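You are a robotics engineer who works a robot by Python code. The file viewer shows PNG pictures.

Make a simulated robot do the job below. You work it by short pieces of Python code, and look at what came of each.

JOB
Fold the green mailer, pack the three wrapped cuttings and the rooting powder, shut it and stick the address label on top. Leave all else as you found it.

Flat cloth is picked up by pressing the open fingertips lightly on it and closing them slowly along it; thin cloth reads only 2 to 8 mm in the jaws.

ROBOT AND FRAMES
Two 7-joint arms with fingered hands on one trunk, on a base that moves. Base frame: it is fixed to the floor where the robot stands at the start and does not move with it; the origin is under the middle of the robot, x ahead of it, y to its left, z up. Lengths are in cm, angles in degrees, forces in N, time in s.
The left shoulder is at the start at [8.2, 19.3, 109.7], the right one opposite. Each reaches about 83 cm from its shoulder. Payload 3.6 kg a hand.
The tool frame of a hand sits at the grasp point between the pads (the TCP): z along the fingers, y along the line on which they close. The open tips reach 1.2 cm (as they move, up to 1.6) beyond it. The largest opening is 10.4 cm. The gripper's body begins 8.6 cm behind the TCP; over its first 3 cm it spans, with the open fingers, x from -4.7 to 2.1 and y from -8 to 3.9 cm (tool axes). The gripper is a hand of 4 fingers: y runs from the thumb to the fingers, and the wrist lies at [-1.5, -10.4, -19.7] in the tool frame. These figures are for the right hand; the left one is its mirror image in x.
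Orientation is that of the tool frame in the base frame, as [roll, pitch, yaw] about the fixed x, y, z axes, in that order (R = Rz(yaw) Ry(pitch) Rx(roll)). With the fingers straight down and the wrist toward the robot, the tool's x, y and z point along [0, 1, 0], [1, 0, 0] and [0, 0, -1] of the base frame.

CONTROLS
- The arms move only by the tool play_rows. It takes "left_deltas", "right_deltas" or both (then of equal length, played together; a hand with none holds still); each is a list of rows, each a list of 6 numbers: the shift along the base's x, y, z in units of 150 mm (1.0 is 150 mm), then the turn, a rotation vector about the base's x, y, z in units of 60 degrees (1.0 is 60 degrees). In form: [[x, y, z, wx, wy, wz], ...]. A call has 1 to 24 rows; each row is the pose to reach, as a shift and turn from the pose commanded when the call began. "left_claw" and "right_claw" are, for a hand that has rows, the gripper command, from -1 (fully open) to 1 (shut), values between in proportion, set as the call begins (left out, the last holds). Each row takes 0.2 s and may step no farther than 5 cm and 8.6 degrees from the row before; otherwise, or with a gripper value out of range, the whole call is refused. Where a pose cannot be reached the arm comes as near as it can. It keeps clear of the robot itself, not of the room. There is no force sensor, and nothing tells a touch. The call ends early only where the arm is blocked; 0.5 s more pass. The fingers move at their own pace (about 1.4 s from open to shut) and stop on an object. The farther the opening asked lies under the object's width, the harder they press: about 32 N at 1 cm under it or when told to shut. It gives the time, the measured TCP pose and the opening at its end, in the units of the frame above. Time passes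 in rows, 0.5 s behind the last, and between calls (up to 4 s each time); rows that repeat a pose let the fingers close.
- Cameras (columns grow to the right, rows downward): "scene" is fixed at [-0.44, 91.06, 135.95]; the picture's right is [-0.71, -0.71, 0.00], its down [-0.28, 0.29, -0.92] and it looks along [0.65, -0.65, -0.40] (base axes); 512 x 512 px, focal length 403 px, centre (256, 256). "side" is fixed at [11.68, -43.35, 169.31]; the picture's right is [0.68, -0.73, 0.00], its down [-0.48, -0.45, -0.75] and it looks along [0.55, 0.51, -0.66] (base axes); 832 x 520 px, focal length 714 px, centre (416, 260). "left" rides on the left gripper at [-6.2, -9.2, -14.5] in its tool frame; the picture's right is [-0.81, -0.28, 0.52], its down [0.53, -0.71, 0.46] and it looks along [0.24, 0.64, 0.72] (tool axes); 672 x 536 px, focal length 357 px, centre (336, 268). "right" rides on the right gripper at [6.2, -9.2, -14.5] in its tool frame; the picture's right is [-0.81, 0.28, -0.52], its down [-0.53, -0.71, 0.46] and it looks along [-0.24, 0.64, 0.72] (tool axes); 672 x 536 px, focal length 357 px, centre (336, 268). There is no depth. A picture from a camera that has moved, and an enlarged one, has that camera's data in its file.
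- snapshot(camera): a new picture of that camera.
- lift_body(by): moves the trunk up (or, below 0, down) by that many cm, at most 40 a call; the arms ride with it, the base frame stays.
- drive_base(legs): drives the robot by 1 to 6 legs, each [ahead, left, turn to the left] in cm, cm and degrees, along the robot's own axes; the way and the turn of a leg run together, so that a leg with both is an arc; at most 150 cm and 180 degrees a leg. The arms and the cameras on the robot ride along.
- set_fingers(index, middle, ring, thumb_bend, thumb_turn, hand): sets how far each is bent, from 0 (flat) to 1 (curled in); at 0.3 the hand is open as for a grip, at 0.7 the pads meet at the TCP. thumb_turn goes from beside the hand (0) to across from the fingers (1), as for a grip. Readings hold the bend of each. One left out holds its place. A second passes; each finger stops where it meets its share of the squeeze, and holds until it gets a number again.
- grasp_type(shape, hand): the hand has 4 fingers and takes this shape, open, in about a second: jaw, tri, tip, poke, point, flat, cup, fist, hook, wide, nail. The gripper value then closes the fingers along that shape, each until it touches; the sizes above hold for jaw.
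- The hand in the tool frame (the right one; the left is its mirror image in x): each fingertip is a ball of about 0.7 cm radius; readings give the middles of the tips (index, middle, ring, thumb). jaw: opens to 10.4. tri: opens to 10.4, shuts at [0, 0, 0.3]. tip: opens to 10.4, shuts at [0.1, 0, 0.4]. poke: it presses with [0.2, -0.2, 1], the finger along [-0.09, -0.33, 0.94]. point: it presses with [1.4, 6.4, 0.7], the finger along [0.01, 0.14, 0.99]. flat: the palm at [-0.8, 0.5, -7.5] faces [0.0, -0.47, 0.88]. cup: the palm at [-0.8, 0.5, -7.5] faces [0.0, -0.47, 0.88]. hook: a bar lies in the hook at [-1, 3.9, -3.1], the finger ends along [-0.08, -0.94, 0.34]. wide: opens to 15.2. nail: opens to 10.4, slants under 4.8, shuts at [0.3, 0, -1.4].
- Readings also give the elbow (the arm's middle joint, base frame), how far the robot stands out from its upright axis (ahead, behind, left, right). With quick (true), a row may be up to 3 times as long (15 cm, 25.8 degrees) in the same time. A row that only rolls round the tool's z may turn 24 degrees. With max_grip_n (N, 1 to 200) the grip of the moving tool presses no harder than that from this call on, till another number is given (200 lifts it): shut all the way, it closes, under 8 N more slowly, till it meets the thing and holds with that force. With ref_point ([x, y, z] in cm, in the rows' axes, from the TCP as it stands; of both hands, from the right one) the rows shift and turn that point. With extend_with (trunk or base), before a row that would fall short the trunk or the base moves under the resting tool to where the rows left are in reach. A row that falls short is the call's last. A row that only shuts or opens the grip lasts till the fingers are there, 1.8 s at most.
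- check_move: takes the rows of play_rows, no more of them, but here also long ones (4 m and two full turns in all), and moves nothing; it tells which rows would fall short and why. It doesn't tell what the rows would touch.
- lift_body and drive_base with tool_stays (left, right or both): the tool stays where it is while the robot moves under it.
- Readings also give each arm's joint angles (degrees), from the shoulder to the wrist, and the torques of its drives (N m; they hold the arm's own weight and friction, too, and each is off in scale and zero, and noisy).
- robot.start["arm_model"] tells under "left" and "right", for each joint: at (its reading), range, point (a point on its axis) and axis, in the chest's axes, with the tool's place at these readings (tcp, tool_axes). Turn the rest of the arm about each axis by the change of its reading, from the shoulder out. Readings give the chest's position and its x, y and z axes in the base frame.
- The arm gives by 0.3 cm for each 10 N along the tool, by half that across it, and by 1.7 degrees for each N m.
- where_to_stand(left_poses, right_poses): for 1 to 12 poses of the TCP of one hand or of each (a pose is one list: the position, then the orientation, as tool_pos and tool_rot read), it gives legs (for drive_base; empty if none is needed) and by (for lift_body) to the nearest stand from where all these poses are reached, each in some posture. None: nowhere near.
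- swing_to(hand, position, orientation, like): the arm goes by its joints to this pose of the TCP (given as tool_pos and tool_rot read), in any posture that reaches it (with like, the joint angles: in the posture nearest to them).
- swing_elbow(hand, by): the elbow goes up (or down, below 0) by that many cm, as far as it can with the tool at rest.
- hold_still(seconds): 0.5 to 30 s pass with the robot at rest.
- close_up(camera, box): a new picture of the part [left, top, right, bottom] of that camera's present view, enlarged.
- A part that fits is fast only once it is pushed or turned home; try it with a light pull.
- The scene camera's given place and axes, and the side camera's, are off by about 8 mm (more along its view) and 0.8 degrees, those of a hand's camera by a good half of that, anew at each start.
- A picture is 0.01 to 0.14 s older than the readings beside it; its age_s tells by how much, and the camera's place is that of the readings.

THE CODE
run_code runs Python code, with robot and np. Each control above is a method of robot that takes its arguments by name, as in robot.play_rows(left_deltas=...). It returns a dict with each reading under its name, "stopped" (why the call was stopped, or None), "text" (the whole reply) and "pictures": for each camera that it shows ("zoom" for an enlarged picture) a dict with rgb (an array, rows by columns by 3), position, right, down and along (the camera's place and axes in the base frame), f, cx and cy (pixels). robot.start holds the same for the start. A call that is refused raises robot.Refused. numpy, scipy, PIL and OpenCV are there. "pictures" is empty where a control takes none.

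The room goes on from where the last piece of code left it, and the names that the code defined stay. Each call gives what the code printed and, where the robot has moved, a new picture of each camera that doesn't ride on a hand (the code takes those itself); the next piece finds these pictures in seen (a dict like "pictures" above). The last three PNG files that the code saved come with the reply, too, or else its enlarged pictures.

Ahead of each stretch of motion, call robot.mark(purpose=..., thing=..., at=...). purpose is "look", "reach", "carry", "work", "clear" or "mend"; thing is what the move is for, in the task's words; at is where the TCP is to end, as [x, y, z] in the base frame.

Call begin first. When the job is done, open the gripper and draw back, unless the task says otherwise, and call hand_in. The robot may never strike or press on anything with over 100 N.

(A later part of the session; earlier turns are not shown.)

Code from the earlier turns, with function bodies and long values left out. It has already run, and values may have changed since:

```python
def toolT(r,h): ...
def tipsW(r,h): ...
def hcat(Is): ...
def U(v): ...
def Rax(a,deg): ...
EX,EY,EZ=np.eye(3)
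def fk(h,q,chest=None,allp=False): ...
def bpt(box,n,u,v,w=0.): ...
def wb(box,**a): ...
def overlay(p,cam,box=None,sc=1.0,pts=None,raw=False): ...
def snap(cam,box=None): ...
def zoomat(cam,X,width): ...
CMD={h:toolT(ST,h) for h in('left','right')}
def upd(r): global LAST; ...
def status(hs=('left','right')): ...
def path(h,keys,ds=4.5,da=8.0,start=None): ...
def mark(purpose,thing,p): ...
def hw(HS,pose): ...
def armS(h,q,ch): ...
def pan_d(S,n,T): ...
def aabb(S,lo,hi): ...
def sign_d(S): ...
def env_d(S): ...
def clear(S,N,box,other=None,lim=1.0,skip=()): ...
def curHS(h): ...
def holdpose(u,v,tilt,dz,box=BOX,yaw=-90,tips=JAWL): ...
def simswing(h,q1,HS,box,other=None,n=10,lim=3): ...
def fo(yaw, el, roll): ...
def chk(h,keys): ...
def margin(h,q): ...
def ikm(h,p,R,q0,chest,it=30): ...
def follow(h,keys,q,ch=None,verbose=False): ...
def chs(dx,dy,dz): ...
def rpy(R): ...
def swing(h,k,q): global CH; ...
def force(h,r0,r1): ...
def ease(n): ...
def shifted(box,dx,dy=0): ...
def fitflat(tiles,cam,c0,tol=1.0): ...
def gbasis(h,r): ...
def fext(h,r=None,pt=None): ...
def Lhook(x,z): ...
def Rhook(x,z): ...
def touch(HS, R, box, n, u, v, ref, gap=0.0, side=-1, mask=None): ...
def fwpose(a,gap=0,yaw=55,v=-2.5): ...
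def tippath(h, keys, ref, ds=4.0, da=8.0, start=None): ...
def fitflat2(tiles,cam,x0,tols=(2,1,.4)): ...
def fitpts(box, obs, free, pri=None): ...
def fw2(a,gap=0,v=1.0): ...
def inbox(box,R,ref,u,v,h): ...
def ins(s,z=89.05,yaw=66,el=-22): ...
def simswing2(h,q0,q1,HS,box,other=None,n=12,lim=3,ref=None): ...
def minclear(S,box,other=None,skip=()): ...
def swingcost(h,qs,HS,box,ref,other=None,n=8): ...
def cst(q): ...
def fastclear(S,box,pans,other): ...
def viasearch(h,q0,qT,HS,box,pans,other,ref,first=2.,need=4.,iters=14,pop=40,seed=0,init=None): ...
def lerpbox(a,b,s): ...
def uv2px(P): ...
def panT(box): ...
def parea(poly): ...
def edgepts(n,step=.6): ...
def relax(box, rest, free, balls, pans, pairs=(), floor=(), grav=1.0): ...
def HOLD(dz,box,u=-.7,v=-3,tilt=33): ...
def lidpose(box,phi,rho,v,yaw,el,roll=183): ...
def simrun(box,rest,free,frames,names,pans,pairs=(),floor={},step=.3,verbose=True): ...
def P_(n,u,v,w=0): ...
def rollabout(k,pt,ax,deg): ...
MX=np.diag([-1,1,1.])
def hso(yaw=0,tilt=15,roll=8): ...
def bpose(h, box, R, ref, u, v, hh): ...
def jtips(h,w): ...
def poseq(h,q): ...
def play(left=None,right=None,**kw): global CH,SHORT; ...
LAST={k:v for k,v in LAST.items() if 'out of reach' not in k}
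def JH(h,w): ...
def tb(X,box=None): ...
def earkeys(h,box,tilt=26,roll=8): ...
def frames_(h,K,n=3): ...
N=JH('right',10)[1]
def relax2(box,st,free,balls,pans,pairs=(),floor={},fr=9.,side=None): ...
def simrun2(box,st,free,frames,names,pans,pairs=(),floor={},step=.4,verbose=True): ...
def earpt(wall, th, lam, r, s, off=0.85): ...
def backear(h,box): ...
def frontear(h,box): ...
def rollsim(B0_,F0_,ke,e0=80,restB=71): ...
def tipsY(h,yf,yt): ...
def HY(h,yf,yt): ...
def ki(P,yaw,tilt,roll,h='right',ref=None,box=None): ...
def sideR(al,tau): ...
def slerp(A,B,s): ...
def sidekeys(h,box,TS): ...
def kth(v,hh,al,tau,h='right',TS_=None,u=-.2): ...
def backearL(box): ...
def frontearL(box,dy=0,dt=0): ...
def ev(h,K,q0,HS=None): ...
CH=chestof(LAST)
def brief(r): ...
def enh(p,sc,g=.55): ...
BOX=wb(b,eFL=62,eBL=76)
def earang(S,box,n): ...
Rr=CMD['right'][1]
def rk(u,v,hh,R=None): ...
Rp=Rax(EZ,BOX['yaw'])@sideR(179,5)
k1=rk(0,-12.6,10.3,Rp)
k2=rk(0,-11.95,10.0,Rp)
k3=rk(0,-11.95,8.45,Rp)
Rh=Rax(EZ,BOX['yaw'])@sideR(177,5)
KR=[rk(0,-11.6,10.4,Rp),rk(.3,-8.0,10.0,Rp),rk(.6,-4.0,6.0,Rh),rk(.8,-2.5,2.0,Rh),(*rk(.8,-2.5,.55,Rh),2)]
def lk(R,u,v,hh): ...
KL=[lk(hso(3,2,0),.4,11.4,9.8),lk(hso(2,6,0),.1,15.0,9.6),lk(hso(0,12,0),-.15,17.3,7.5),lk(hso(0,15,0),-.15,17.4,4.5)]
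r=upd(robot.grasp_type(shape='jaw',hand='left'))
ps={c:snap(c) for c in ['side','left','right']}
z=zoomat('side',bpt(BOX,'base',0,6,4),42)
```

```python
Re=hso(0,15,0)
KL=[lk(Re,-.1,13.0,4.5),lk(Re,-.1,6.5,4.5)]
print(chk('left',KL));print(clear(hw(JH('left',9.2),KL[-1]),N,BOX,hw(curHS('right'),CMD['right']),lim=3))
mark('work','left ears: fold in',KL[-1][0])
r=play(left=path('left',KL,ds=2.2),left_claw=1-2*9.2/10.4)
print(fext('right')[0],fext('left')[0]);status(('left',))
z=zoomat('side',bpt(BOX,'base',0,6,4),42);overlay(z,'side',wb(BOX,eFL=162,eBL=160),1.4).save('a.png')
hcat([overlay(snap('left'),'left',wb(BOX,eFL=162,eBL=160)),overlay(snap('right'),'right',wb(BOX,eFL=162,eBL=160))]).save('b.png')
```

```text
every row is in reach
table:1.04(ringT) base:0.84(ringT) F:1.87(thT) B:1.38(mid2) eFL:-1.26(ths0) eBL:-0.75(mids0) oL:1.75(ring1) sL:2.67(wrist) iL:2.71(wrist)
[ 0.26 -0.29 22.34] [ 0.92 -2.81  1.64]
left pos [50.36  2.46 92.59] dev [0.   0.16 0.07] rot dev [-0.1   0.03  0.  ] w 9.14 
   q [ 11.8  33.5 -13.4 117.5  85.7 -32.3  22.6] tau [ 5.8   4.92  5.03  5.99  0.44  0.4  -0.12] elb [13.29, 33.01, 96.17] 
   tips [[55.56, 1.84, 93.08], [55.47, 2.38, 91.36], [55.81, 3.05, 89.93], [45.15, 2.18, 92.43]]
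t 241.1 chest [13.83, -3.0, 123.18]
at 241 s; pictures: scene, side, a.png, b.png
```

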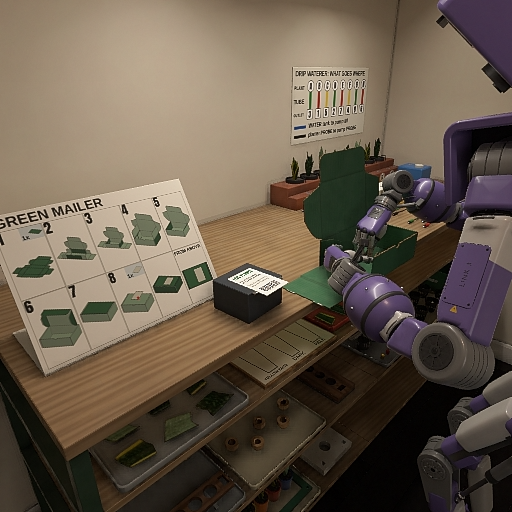

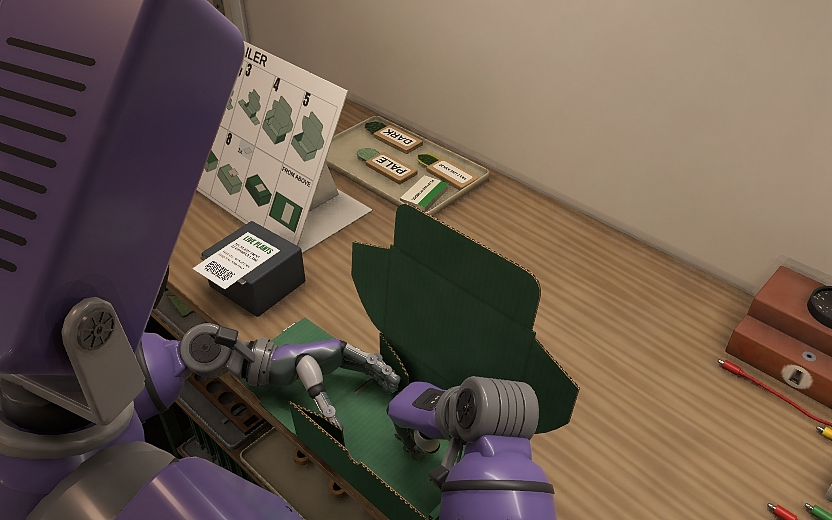

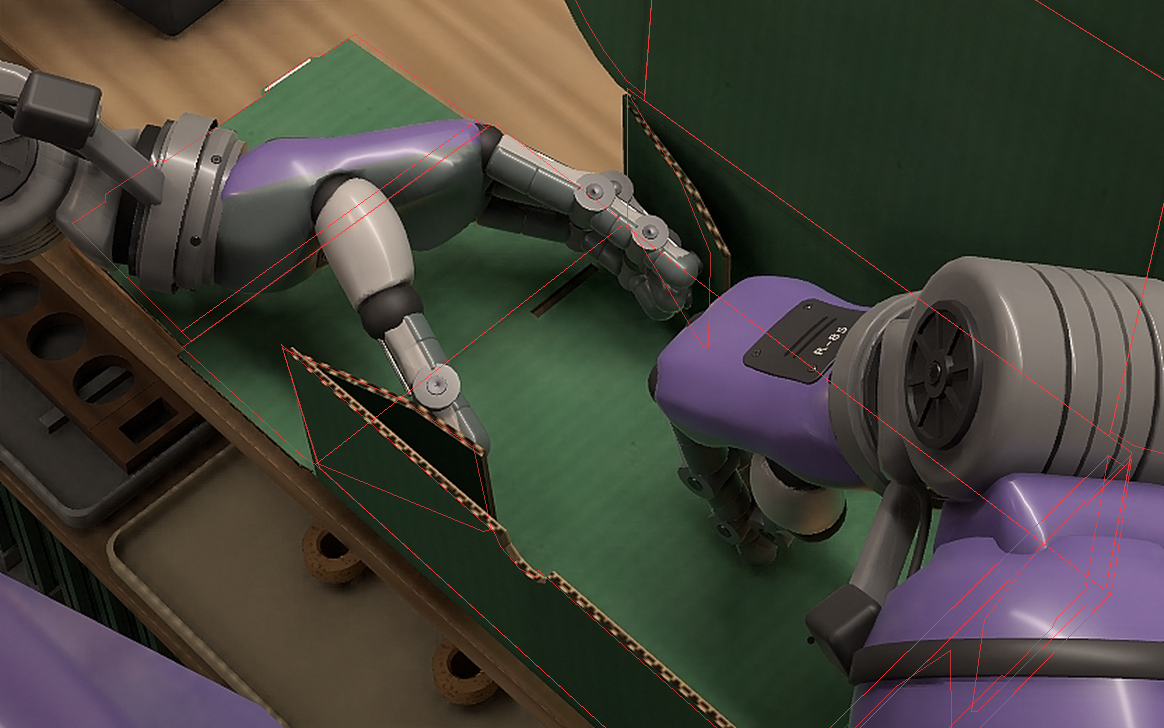

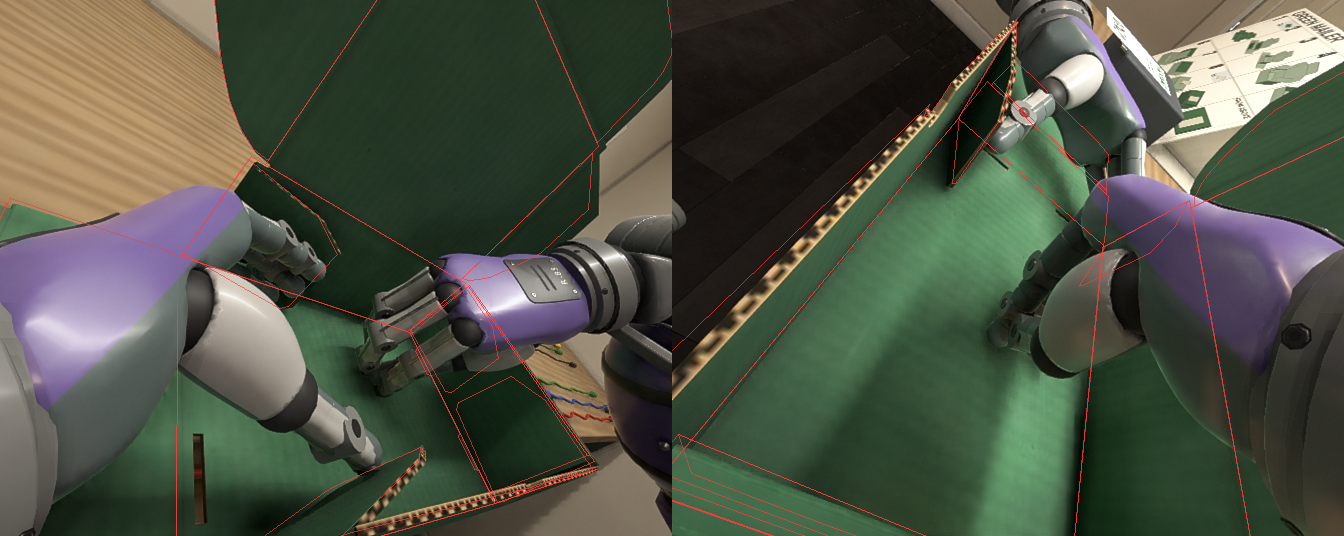

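```python
BOX=wb(BOX,eFL=91,eBL=91)
TSj=jtips('right',5.6)
K=[(*k,5.6) for k in sidekeys('left',BOX,TSj)]
pre=[(*lk(Re,-.1,14.5,4.5),9.2),(*lk(hso(-15,15,5),-4,19,6),7.0),(*lk(hso(-30,14,15),-12,25,4.5),5.6)]
Q=ev('left',pre+K,LAST['left_joint angles'])
print(Q.round(0))
RH=hw(curHS('right'),toolT(LAST,'right'))
for k,q in zip(pre+K,Q):
    S=np.vstack([hw(JH('left',k[2]),k),armS('left',q,CH)]);print(tb(k[0]).round(1),clear(S,N,BOX,RH,lim=2.0,skip=('oL','sL','iL') if k is not pre[2] else ()), '| elb',fk('left',q,CH,True)[2][3].round(0))
out,st=simrun2(BOX,{},['oL','sL','iL'],frames_('left',K[1:],n=1),N,['oL','sL','iL'],pairs=[('eFL','oL'),('eBL','oL'),('eFL','iL'),('eBL','iL')],floor={'iL':.2})
```

```text
q2 [39 33 10  7  8  8  8  9 11 12 11 11 16 21 26 28] 
 q5 [106 109 124 127 123 124 126 126 124 121 117 112 103  93  82  70] 
 q6 [-39 -30 -45 -54 -48 -52 -57 -65 -73 -77 -77 -75 -73 -73 -75 -80] 
 clr [ 3.7  6.   8.2 10.9  8.   7.5  6.   4.7  5.   3.9  3.6  3.1  3.8  6.1  8.   9. ] 0.02
[[  7.  39.  -2. 112. 106. -39.   7.]
 [-13.  33.  12. 123. 109. -30.   0.]
 [-26.  10.  30. 122. 124. -45. -31.]
 [-20.   7.  29. 105. 127. -54. -43.]
 [-15.   8.  25. 106. 123. -48. -40.]
 [-15.   8.  28. 110. 124. -52. -44.]
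 [-12.   8.  30. 110. 126. -57. -53.]
 [ -6.   9.  30. 110. 126. -65. -65.]
 [  2.  11.  28. 108. 124. -73. -79.]
 [  9.  12.  25. 108. 121. -77. -89.]
 [ 12.  11.  21. 110. 117. -77. -94.]
 [ 14.  11.  16. 112. 112. -75. -92.]
 [ 15.  16.  12. 116. 103. -73. -86.]
 [ 18.  21.   7. 120.  93. -73. -78.]
 [ 23.  26.   0. 123.  82. -75. -69.]
 [ 29.  28.  -9. 126.  70. -80. -60.]]
[[-0.1 14.5  4.5]] table:1.04(ringT) eFL:1.28(thT) eBL:1.08(idxT) | elb [12. 36. 98.]
[[-4. 19.  6.]]  | elb [  3.  34. 100.]
[[-12.   25.    4.5]]  | elb [ -6.  23. 100.]
[[-13.  26.  -3.]]  | elb [-3. 21. 98.]
[[-9.  24.4 -2.8]] table:1.33(ringT) | elb [-1. 22. 97.]
[[-8.8 24.7  0.4]] table:0.92(ringT) | elb [-1. 22. 97.]
[[-8.2 24.3  2.9]]  | elb [ 0. 22. 96.]
[[-6.8 23.3  5.1]]  | elb [ 3. 23. 94.]
[[-4.5 21.6  7.2]]  | elb [ 7. 24. 93.]
[[-2.4 19.   8.9]]  | elb [11. 24. 92.]
[[-1.3 15.9  9.6]]  | elb [13. 23. 92.]
[[-0.6 13.   9.2]] eFL:1.56(thT) eBL:1.67(thT) | elb [13. 23. 92.]
[[-0.5 11.4  8.5]] eFL:0.62(thT) eBL:0.79(thT) | elb [14. 25. 92.]
[[-0.5 10.8  7.5]] eFL:0.55(thT) eBL:0.73(thT) | elb [16. 28. 93.]
[[-0.5 10.3  6.3]] eFL:0.53(thT) eBL:0.70(thT) | elb [19. 30. 94.]
[[-0.4  9.9  5.1]] eFL:0.45(th2) eBL:0.69(thT) | elb [22. 31. 95.]
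oL 1 sL -0 iL -0 | 
oL 12 sL 3 iL 2 | iL/idx2 0.4
oL 22 sL 6 iL 5 | iL/idxT 0.6
oL 34 sL 10 iL 8 | iL/idxT 0.8
oL 46 sL 15 iL 12 | iL/idxT 1.0
oL 60 sL 18 iL 15 | iL/idxT 1.2
oL 75 sL 20 iL 17 | iL/idxT 1.3
oL 90 sL 22 iL 18 | iL/idxT 1.4
oL 90 sL 37 iL 31 | iL/idxT 2.3
oL 90 sL 51 iL 41 | iL/idxT 2.6
oL 89 sL 65 iL 49 | oL/thT 1.4 iL/idxT 2.3
oL 89 sL 71 iL 57 | oL/th2 1.5 oL/thT 0.6 iL/idxT 1.9
set {'oL': 35, 'sL': 21, 'iL': 11}
at 241 s; pictures: none, as the robot has not moved
```

```python
pre=[(*lk(Re,-.1,14.0,4.6),5.6),(*lk(hso(-12,15,4),-3.5,18.5,5.6),5.6),(*lk(hso(-25,14,12),-9.5,23,5.2),5.6),(*lk(hso(-30,14,15),-12.6,25.3,2.0),5.6)]
rowsA=path('left',[pre[0][:2]],ds=2.0)+path('left',[k[:2] for k in pre[1:]+K[:1]],start=pre[0][:2],ds=4.2)
for k in rowsA[3:]: print(tb(k[0]).round(1),clear(hw(JH('left',5.6),k),N,BOX,RH,lim=1.5))
rowsB=tippath('left',[k[:2] for k in K[1:]],TSj[0]@MX,start=K[0][:2],ds=3.5)
print(len(rowsA),len(rowsB))
print(chk('left',[k[:2] for k in pre+K]))
```

```text
[[-0.1 14.   4.6]] table:1.13(ringT) eFL:0.55(thT) eBL:0.28(idxT) oL:0.93(ringT)
[[-1.8 16.2  5.1]] 
[[-3.5 18.5  5.6]] 
[[-6.5 20.8  5.4]] 
[[-9.5 23.   5.2]] 
[[-11.   24.2   3.6]] iL:0.80(ringT)
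[[-12.6  25.3   2. ]] iL:0.97(ringT)
[[-12.8  25.7  -0.5]] iL:1.34(mid2)
[[-13.  26.  -3.]] 
12 26
every row is in reach
at 241 s; pictures: scene, side
```

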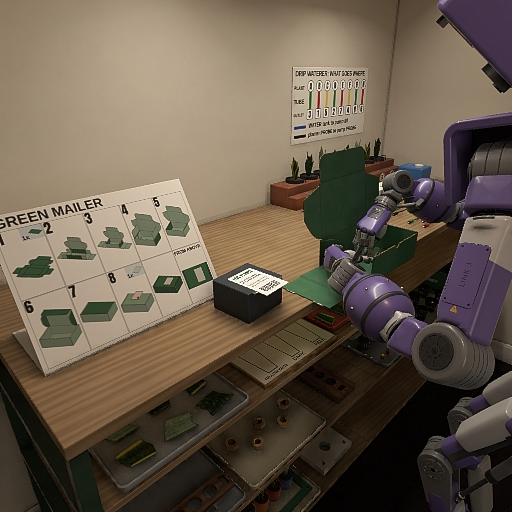

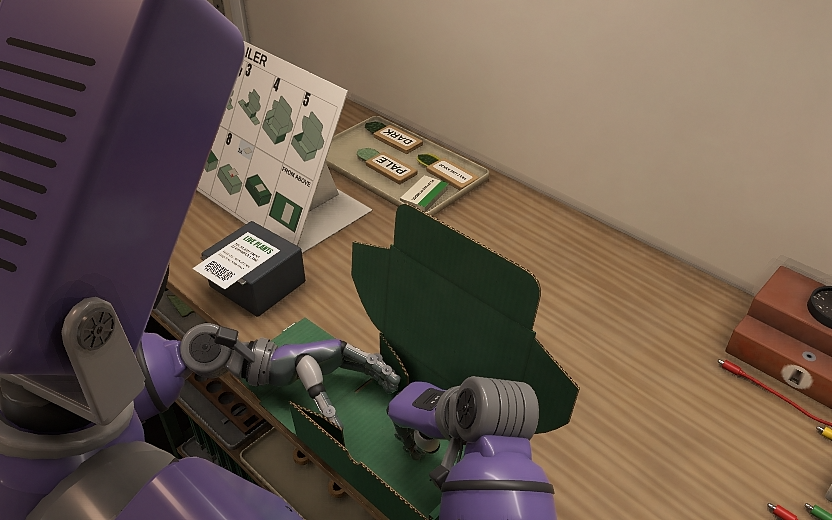

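```python
mark('reach','left side wall panel of the mailer',K[1][0])
r=play(left=rowsA[:6],left_claw=1-2*5.6/10.4)
ps={c:snap(c) for c in ['left','right']}
z=zoomat('side',bpt(BOX,'base',0,12,4),30);overlay(z,'side',BOX,1.4).save('a.png')
hcat([overlay(ps['left'],'left',BOX),overlay(ps['right'],'right',BOX)]).save('b.png')
print(fext('right')[0],LAST['left_fingertips'])
```

```text
[ 0.24 -0.25 22.14] [[-0.61, 3.53, 0.46], [1.07, 3.51, 0.36], [2.7, 3.63, -0.02], [-0.03, -3.6, 0.28]]
at 243 s; pictures: scene, side, a.png, b.png
```

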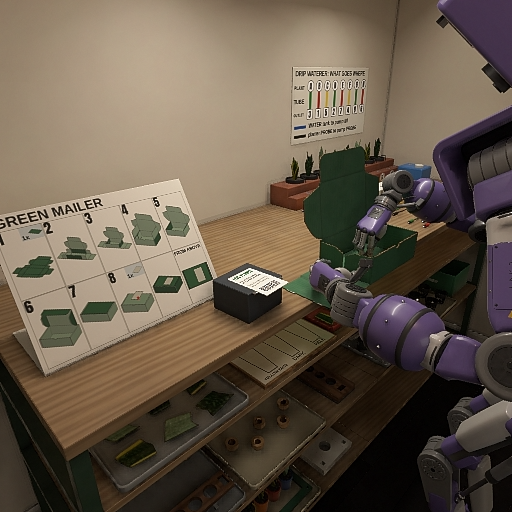

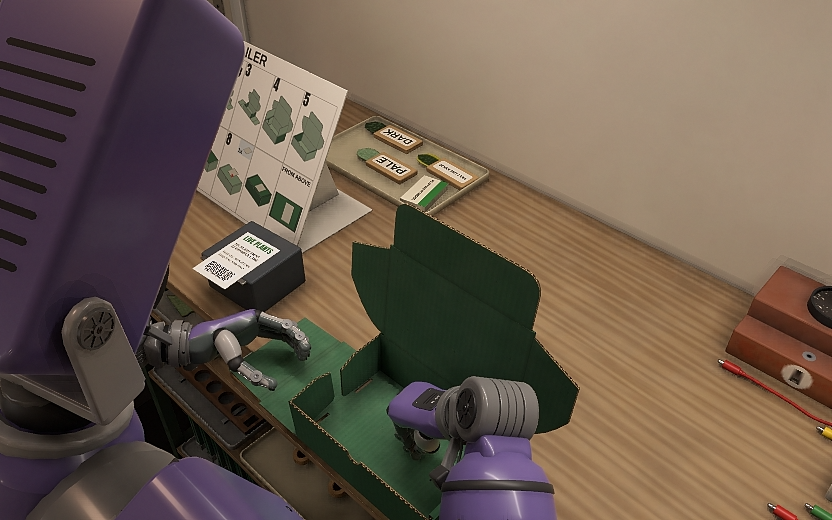

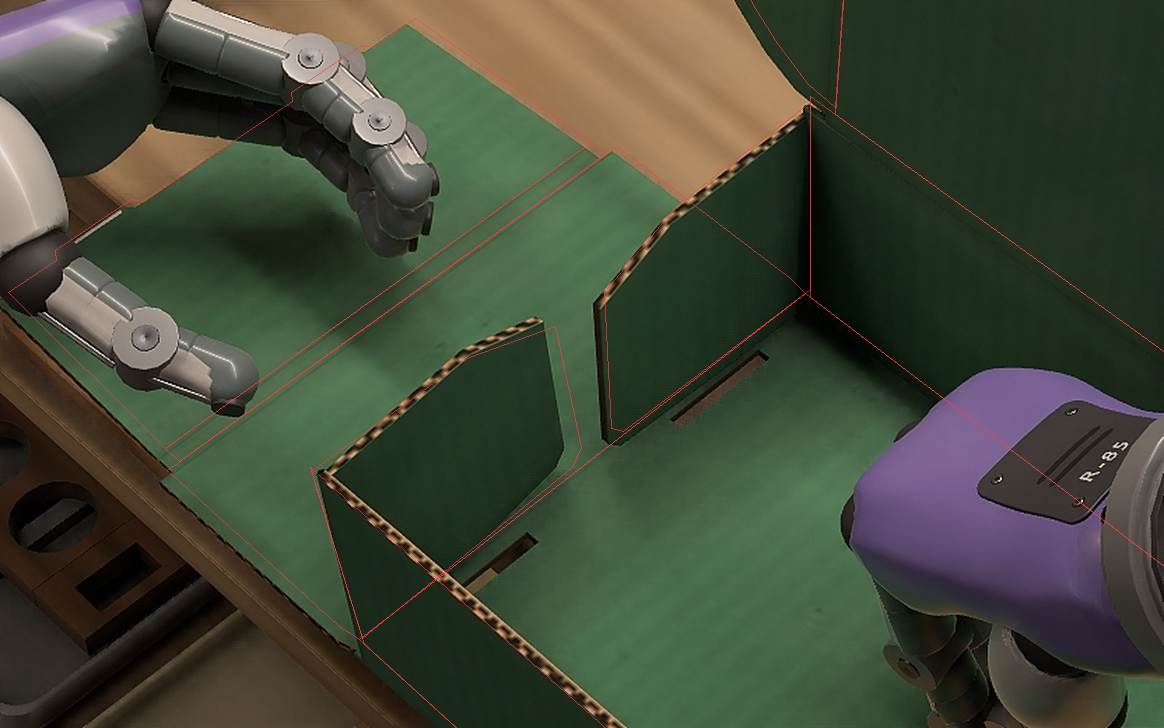

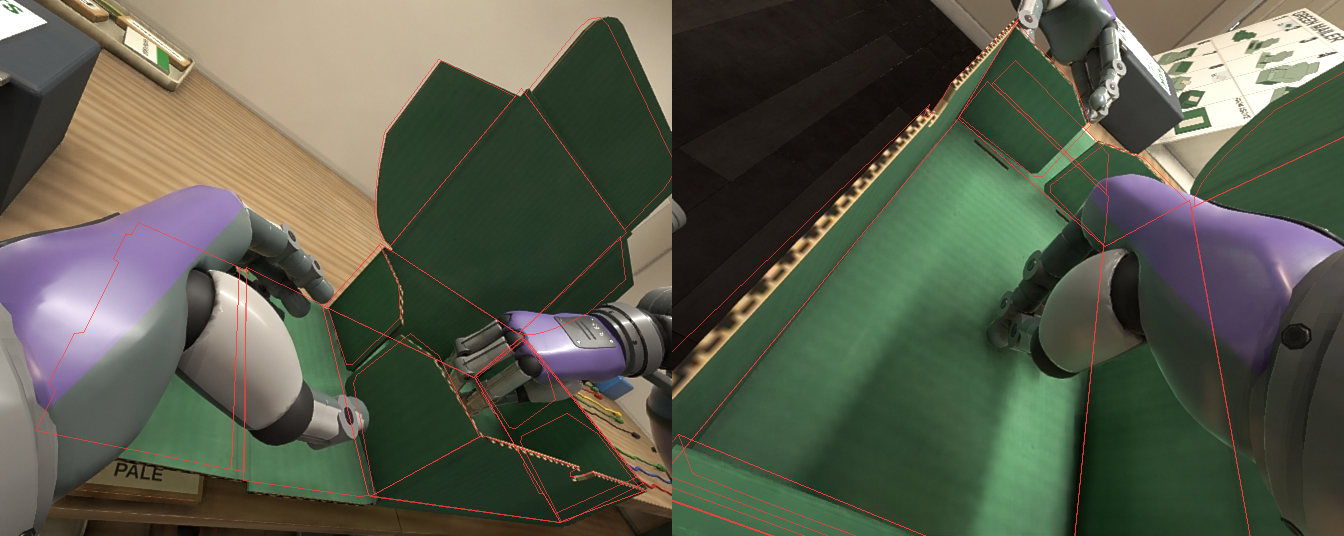

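```python
BOX=wb(BOX,eFL=88,eBL=91)
pre2=[lk(hso(-25,14,12),-10.3,23.3,5.6),lk(hso(-30,14,15),-13.1,25.6,2.3)]
r=play(left=path('left',pre2+[K[0][:2],K[1][:2]],ds=4.3))
print(tb(tipsW(LAST,'left')).round(2),LAST['left_joint angles'],LAST['left_elbow'])
enh(snap('left'),1.2,.7).save('b.png')
```

```text
[[ -5.74  25.32  -1.42]
 [ -5.63  25.94  -2.98]
 [ -5.54  26.85  -4.38]
 [-11.96  22.59  -3.68]] [-16.6, 11.2, 22.2, 106.6, 127.5, -44.9, -42.1] [-1.5, 23.33, 96.96]
at 246 s; pictures: scene, side, b.png
```

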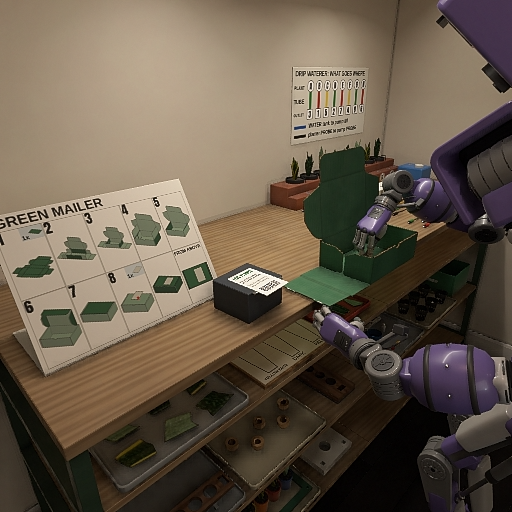

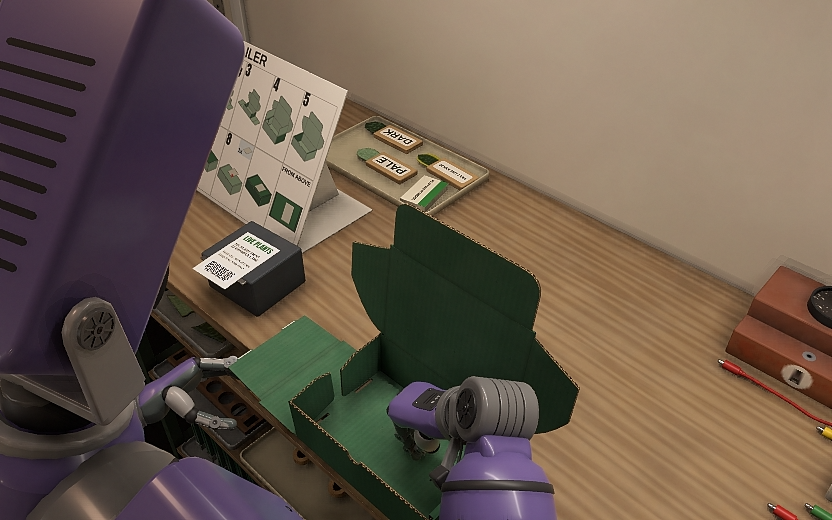

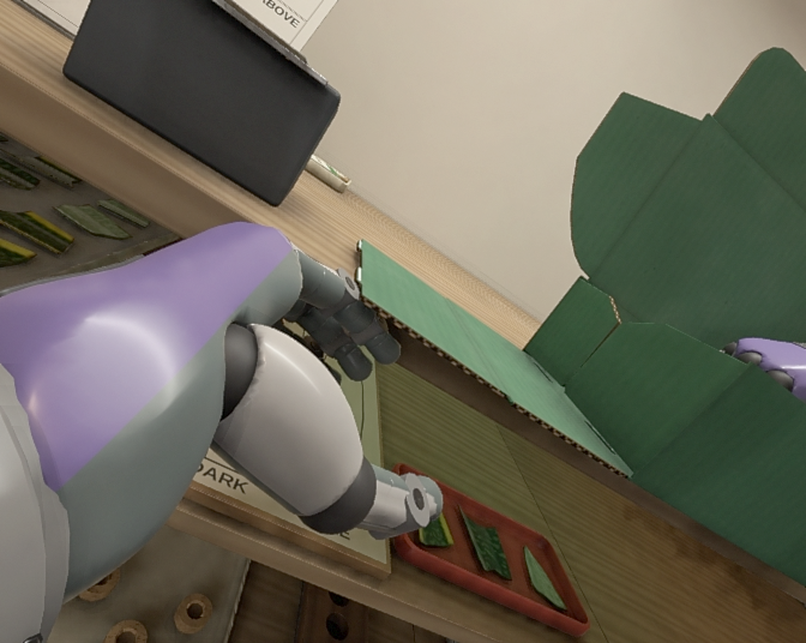

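```python
mark('work','left side wall: fold up and roll over',K[-1][0])
refL=MX@TSj[0]
r=play(left=tippath('left',[k[:2] for k in K[2:8]],refL,ds=3.3))
print(tb(tipsW(LAST,'left')).round(2),LAST['left_joint angles'],LAST['left_elbow'],fext('left')[0],fext('right')[0])
bb=wb(BOX,oL=75,sL=20,iL=17)
hcat([overlay(snap('left'),'left',bb),overlay(snap('right'),'right',bb)]).save('b.png')
z=zoomat('side',bpt(BOX,'base',0,10,7),36);overlay(z,'side',bb,1.4).save('a.png')
```

```text
[[-1.62 13.48 12.54]
 [-0.15 14.44 12.93]
 [ 1.   15.48 13.57]
 [-1.1  17.09  6.31]] [10.7, 14.8, 18.3, 110.5, 119.6, -72.9, -95.6] [12.16, 25.16, 92.39] [ 1.48 -2.01  0.86] [ 0.2  -0.9  22.27]
at 249 s; pictures: scene, side, b.png, a.png
```

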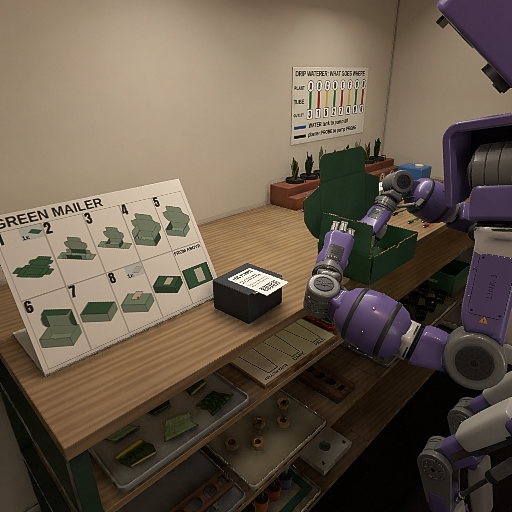

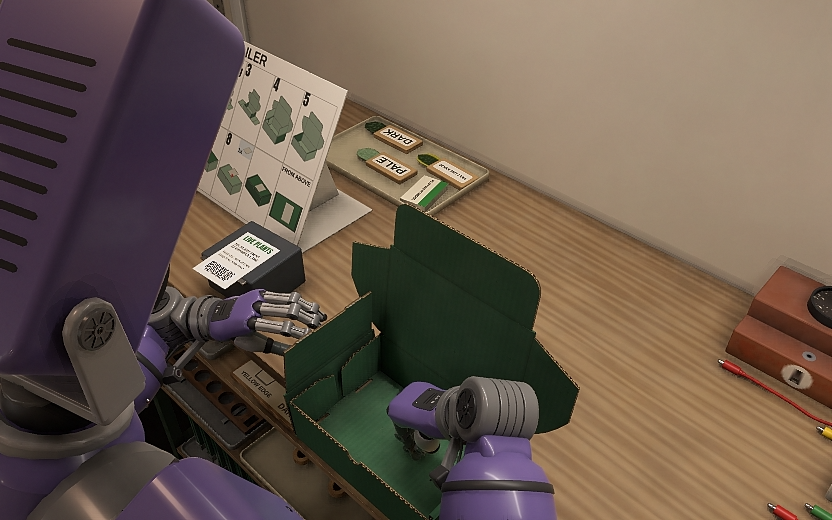

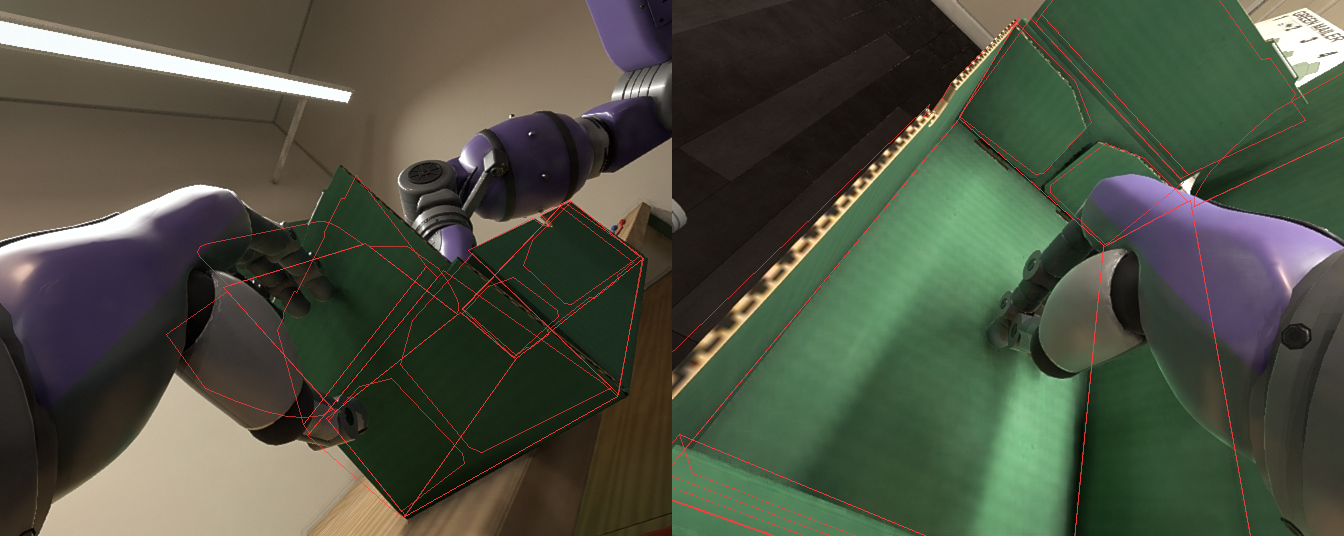

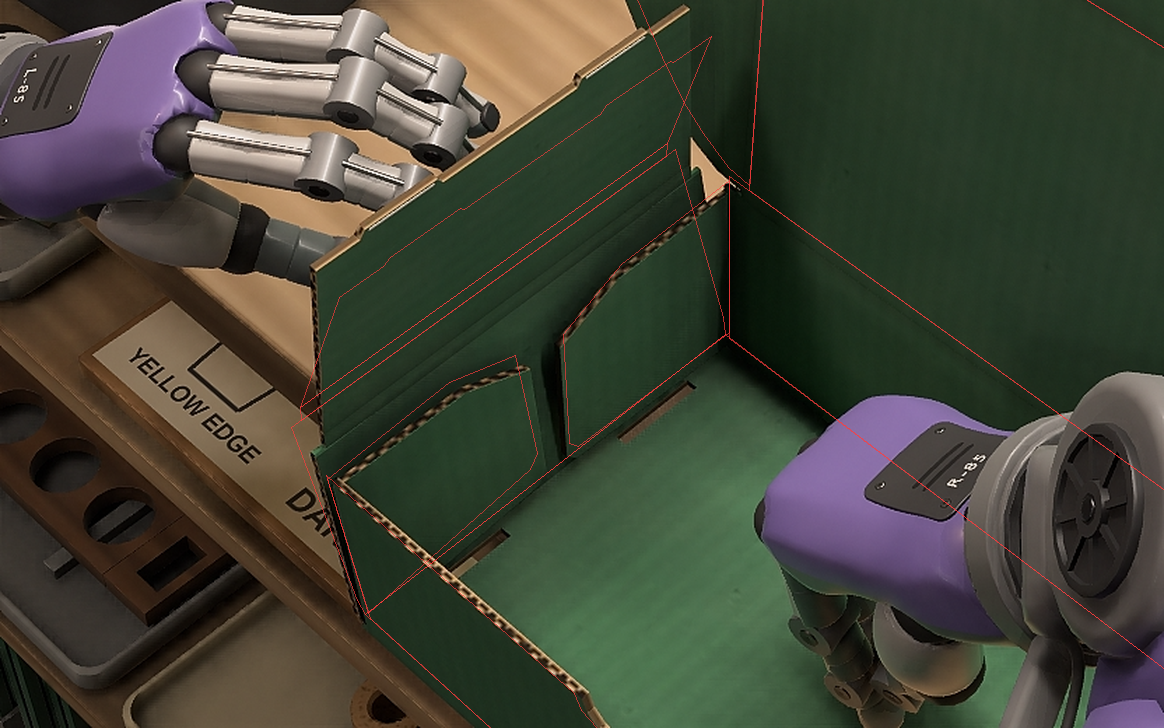

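```python
refT=MX@TSj[3]
r=play(left=tippath('left',[k[:2] for k in K[8:11]],refT,ds=1.6,da=5))
print(tb(tipsW(LAST,'left')).round(2),LAST['left_joint angles'],LAST['left_elbow'],fext('left')[0],fext('right')[0])
bb=wb(BOX,oL=90,sL=51,iL=41)
pr=snap('right');pl=snap('left')
hcat([overlay(pl,'left',bb),overlay(pr,'right',bb)]).save('b.png')
z=zoomat('side',bpt(BOX,'base',0,10,7),36);overlay(z,'side',bb,1.4).save('a.png')
```

```text
[[-0.77  7.58  9.35]
 [ 0.7   8.21  9.85]
 [ 2.02  8.77 10.72]
 [-0.34 13.48  5.06]] [17.9, 25.5, 4.0, 120.5, 95.2, -68.1, -78.0] [16.02, 29.9, 94.23] [0.96 0.61 3.91] [ 0.13 -0.61 22.09]
at 251 s; pictures: scene, side, b.png, a.png
```

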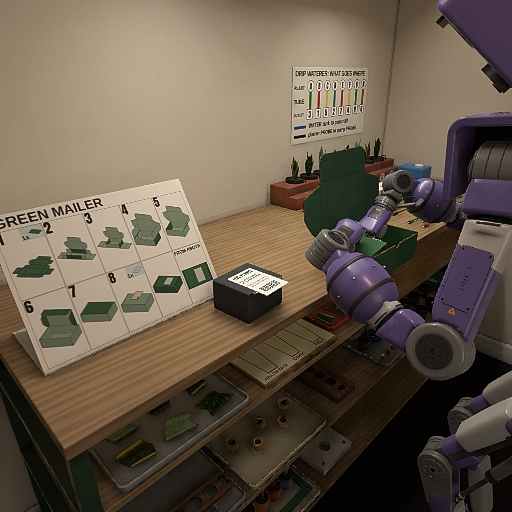

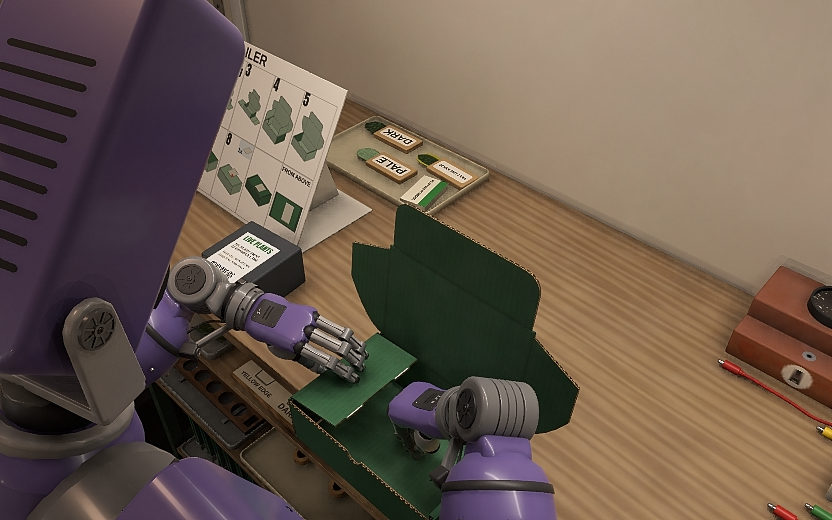

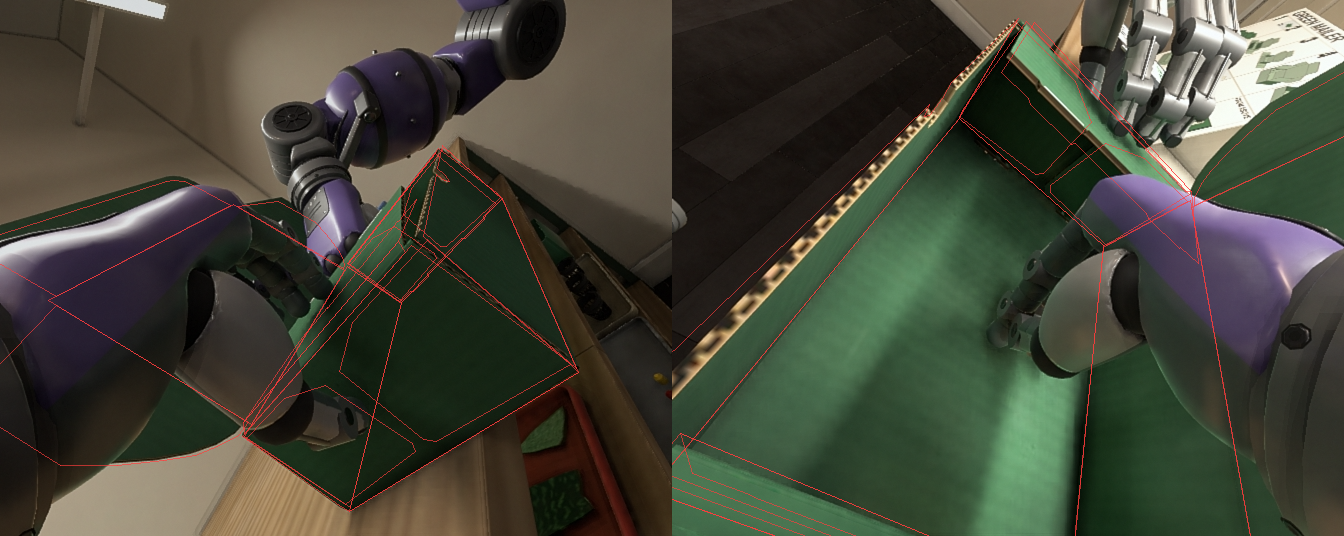

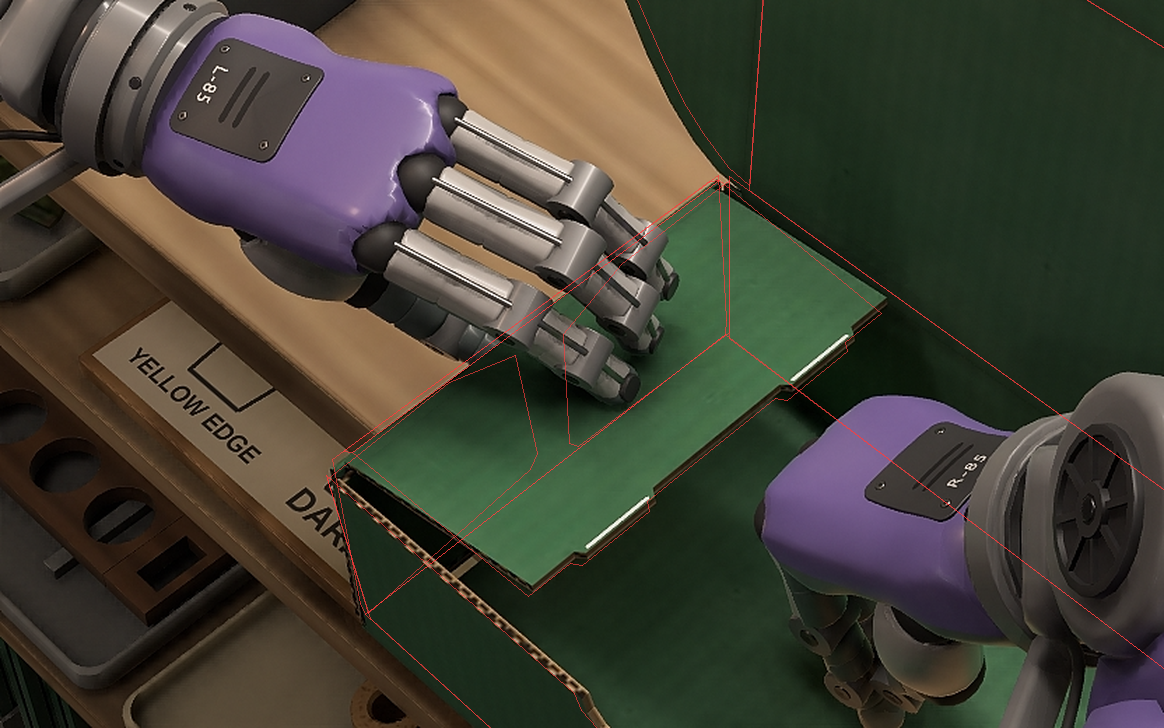

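```python
def lth(v,hh,al,tau,w,u=-.3): return bpose('left',BOX,sideR(al,tau),jtips('right',w)[3],u,-v,hh)
S1=[lth(13.15,4.0,153,22,5.6),lth(13.15,3.4,165,18,5.6),lth(13.5,2.9,172,14,5.6)]
S2=[lth(13.5,2.4,176,11,4.4)]
S3=[lth(13.2,2.1,179,9,3.2)]
for k,w in zip(S1+S2+S3,[5.6,5.6,5.6,4.4,3.2]):
    print(tb(k[0]).round(2),tb(k[0]+jtips('left',w)@k[1].T).round(2).tolist(),clear(hw(JH('left',w),k),N,wb(bb,sL=95,iL=65),RH,lim=1.5,skip=('iL',)))
print(chk('left',S1+S2+S3))
Q,mm,we,tot=follow('left',S1+S2+S3,LAST['left_joint angles'],verbose=True)
```

```text
[[-0.56 10.28  6.29]] [[-0.78, 6.71, 6.99], [0.79, 6.97, 7.5], [2.16, 7.37, 8.4], [-0.3, 13.15, 4.1]] eFL:0.14(thT) eBL:0.77(thT) oL:0.07(thT) sL:1.43(ths1)
[[-0.52  9.89  5.06]] [[-0.81, 6.26, 5.02], [0.81, 6.38, 5.47], [2.24, 6.55, 6.34], [-0.3, 13.15, 3.5]] eFL:0.12(th2) eBL:0.75(thT) oL:0.07(thT) sL:0.89(ths1)
[[-0.47 10.08  4.17]] [[-0.83, 6.48, 3.7], [0.82, 6.53, 4.05], [2.31, 6.58, 4.83], [-0.3, 13.5, 3.0]] eFL:0.23(th2) eBL:1.02(thT) oL:0.26(th2) sL:0.62(th1)
[[-0.43 10.61  3.37]] [[-0.84, 7.65, 2.64], [0.82, 7.67, 2.92], [2.33, 7.68, 3.63], [-0.3, 13.5, 2.5]] eFL:0.21(th2) eBL:1.01(thT) oL:0.25(th2) sL:0.52(ths0)
[[-0.4  10.88  2.85]] [[-0.85, 8.56, 2.03], [0.82, 8.57, 2.26], [2.34, 8.54, 2.93], [-0.3, 13.2, 2.2]] table:1.33(idxT) base:1.13(idxT) eFL:-0.07(th2) eBL:0.74(thT) oL:-0.04(th2) sL:0.19(ths0)
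every row is in reach
   [ 23.  30.  -3. 124.  84. -70. -68.] e 0.0 elb [19. 32. 95.] wr [ 44.  24. 106.]
   [ 31.  33. -12. 125.  74. -76. -58.] e 0.0 elb [22. 33. 96.] wr [ 45.  21. 109.]
   [ 37.  33. -17. 124.  70. -82. -52.] e 0.0 elb [25. 33. 97.] wr [ 47.  19. 110.]
   [ 40.  33. -20. 122.  69. -86. -50.] e 0.0 elb [26. 32. 98.] wr [ 48.  18. 110.]
   [ 42.  33. -22. 120.  67. -89. -48.] e 0.0 elb [27. 32. 98.] wr [ 49.  17. 110.]
at 251 s; pictures: scene, side
```

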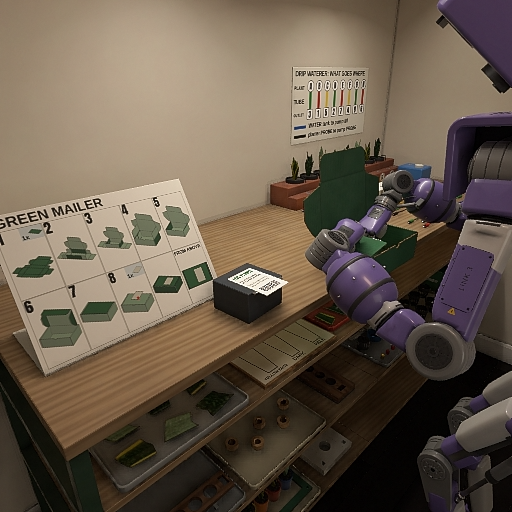

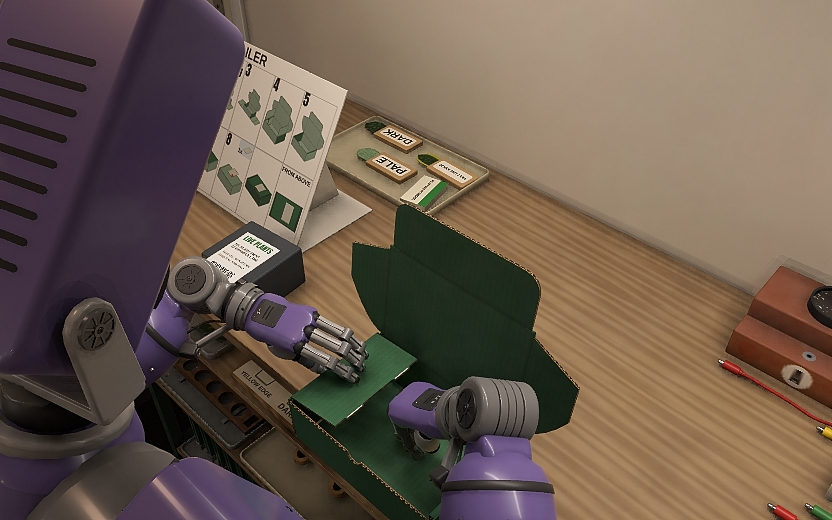

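```python
S3=[lth(13.35,1.9,179,9,3.2)]
r=play(left=tippath('left',S1,refT,ds=1.6,da=5))
print(tb(tipsW(LAST,'left')).round(2).tolist(),fext('left')[0],fext('right')[0])
F=fext('left')[0]
if np.linalg.norm(F)<14:
    r=play(left=path('left',[(*S2[0],2)]),left_claw=1-2*4.4/10.4)
    print(tb(tipsW(LAST,'left')).round(2).tolist(),fext('left')[0],fext('right')[0])
    r=play(left=path('left',[(*S3[0],2)]),left_claw=1-2*3.2/10.4)
    print(tb(tipsW(LAST,'left')).round(2).tolist(),fext('left')[0],fext('right')[0])
bb=wb(BOX,oL=90,sL=100,iL=62)
pr=snap('right');pl=snap('left')
hcat([overlay(pl,'left',bb),overlay(pr,'right',bb)]).save('b.png')
z=zoomat('side',bpt(BOX,'base',0,10,4),30);overlay(z,'side',bb,1.4).save('a.png')
```

```text
[[-0.9, 6.5, 4.19], [0.66, 6.61, 4.62], [2.15, 6.61, 5.4], [-0.45, 13.62, 3.44]] [ 0.12 -2.23  2.97] [ 0.06 -0.81 22.49]
[[-0.96, 7.09, 3.22], [0.72, 7.31, 3.66], [2.21, 7.67, 4.22], [-0.35, 13.21, 3.17]] [ 0.16 -2.41  2.19] [-0.07 -0.33 22.1 ]
[[-0.86, 8.71, 2.17], [0.85, 8.62, 2.53], [2.34, 8.92, 3.11], [-0.36, 12.74, 2.52]] [-0.19 -0.55  1.42] [ 0.08 -0.69 22.16]
at 255 s; pictures: scene, side, b.png, a.png
```

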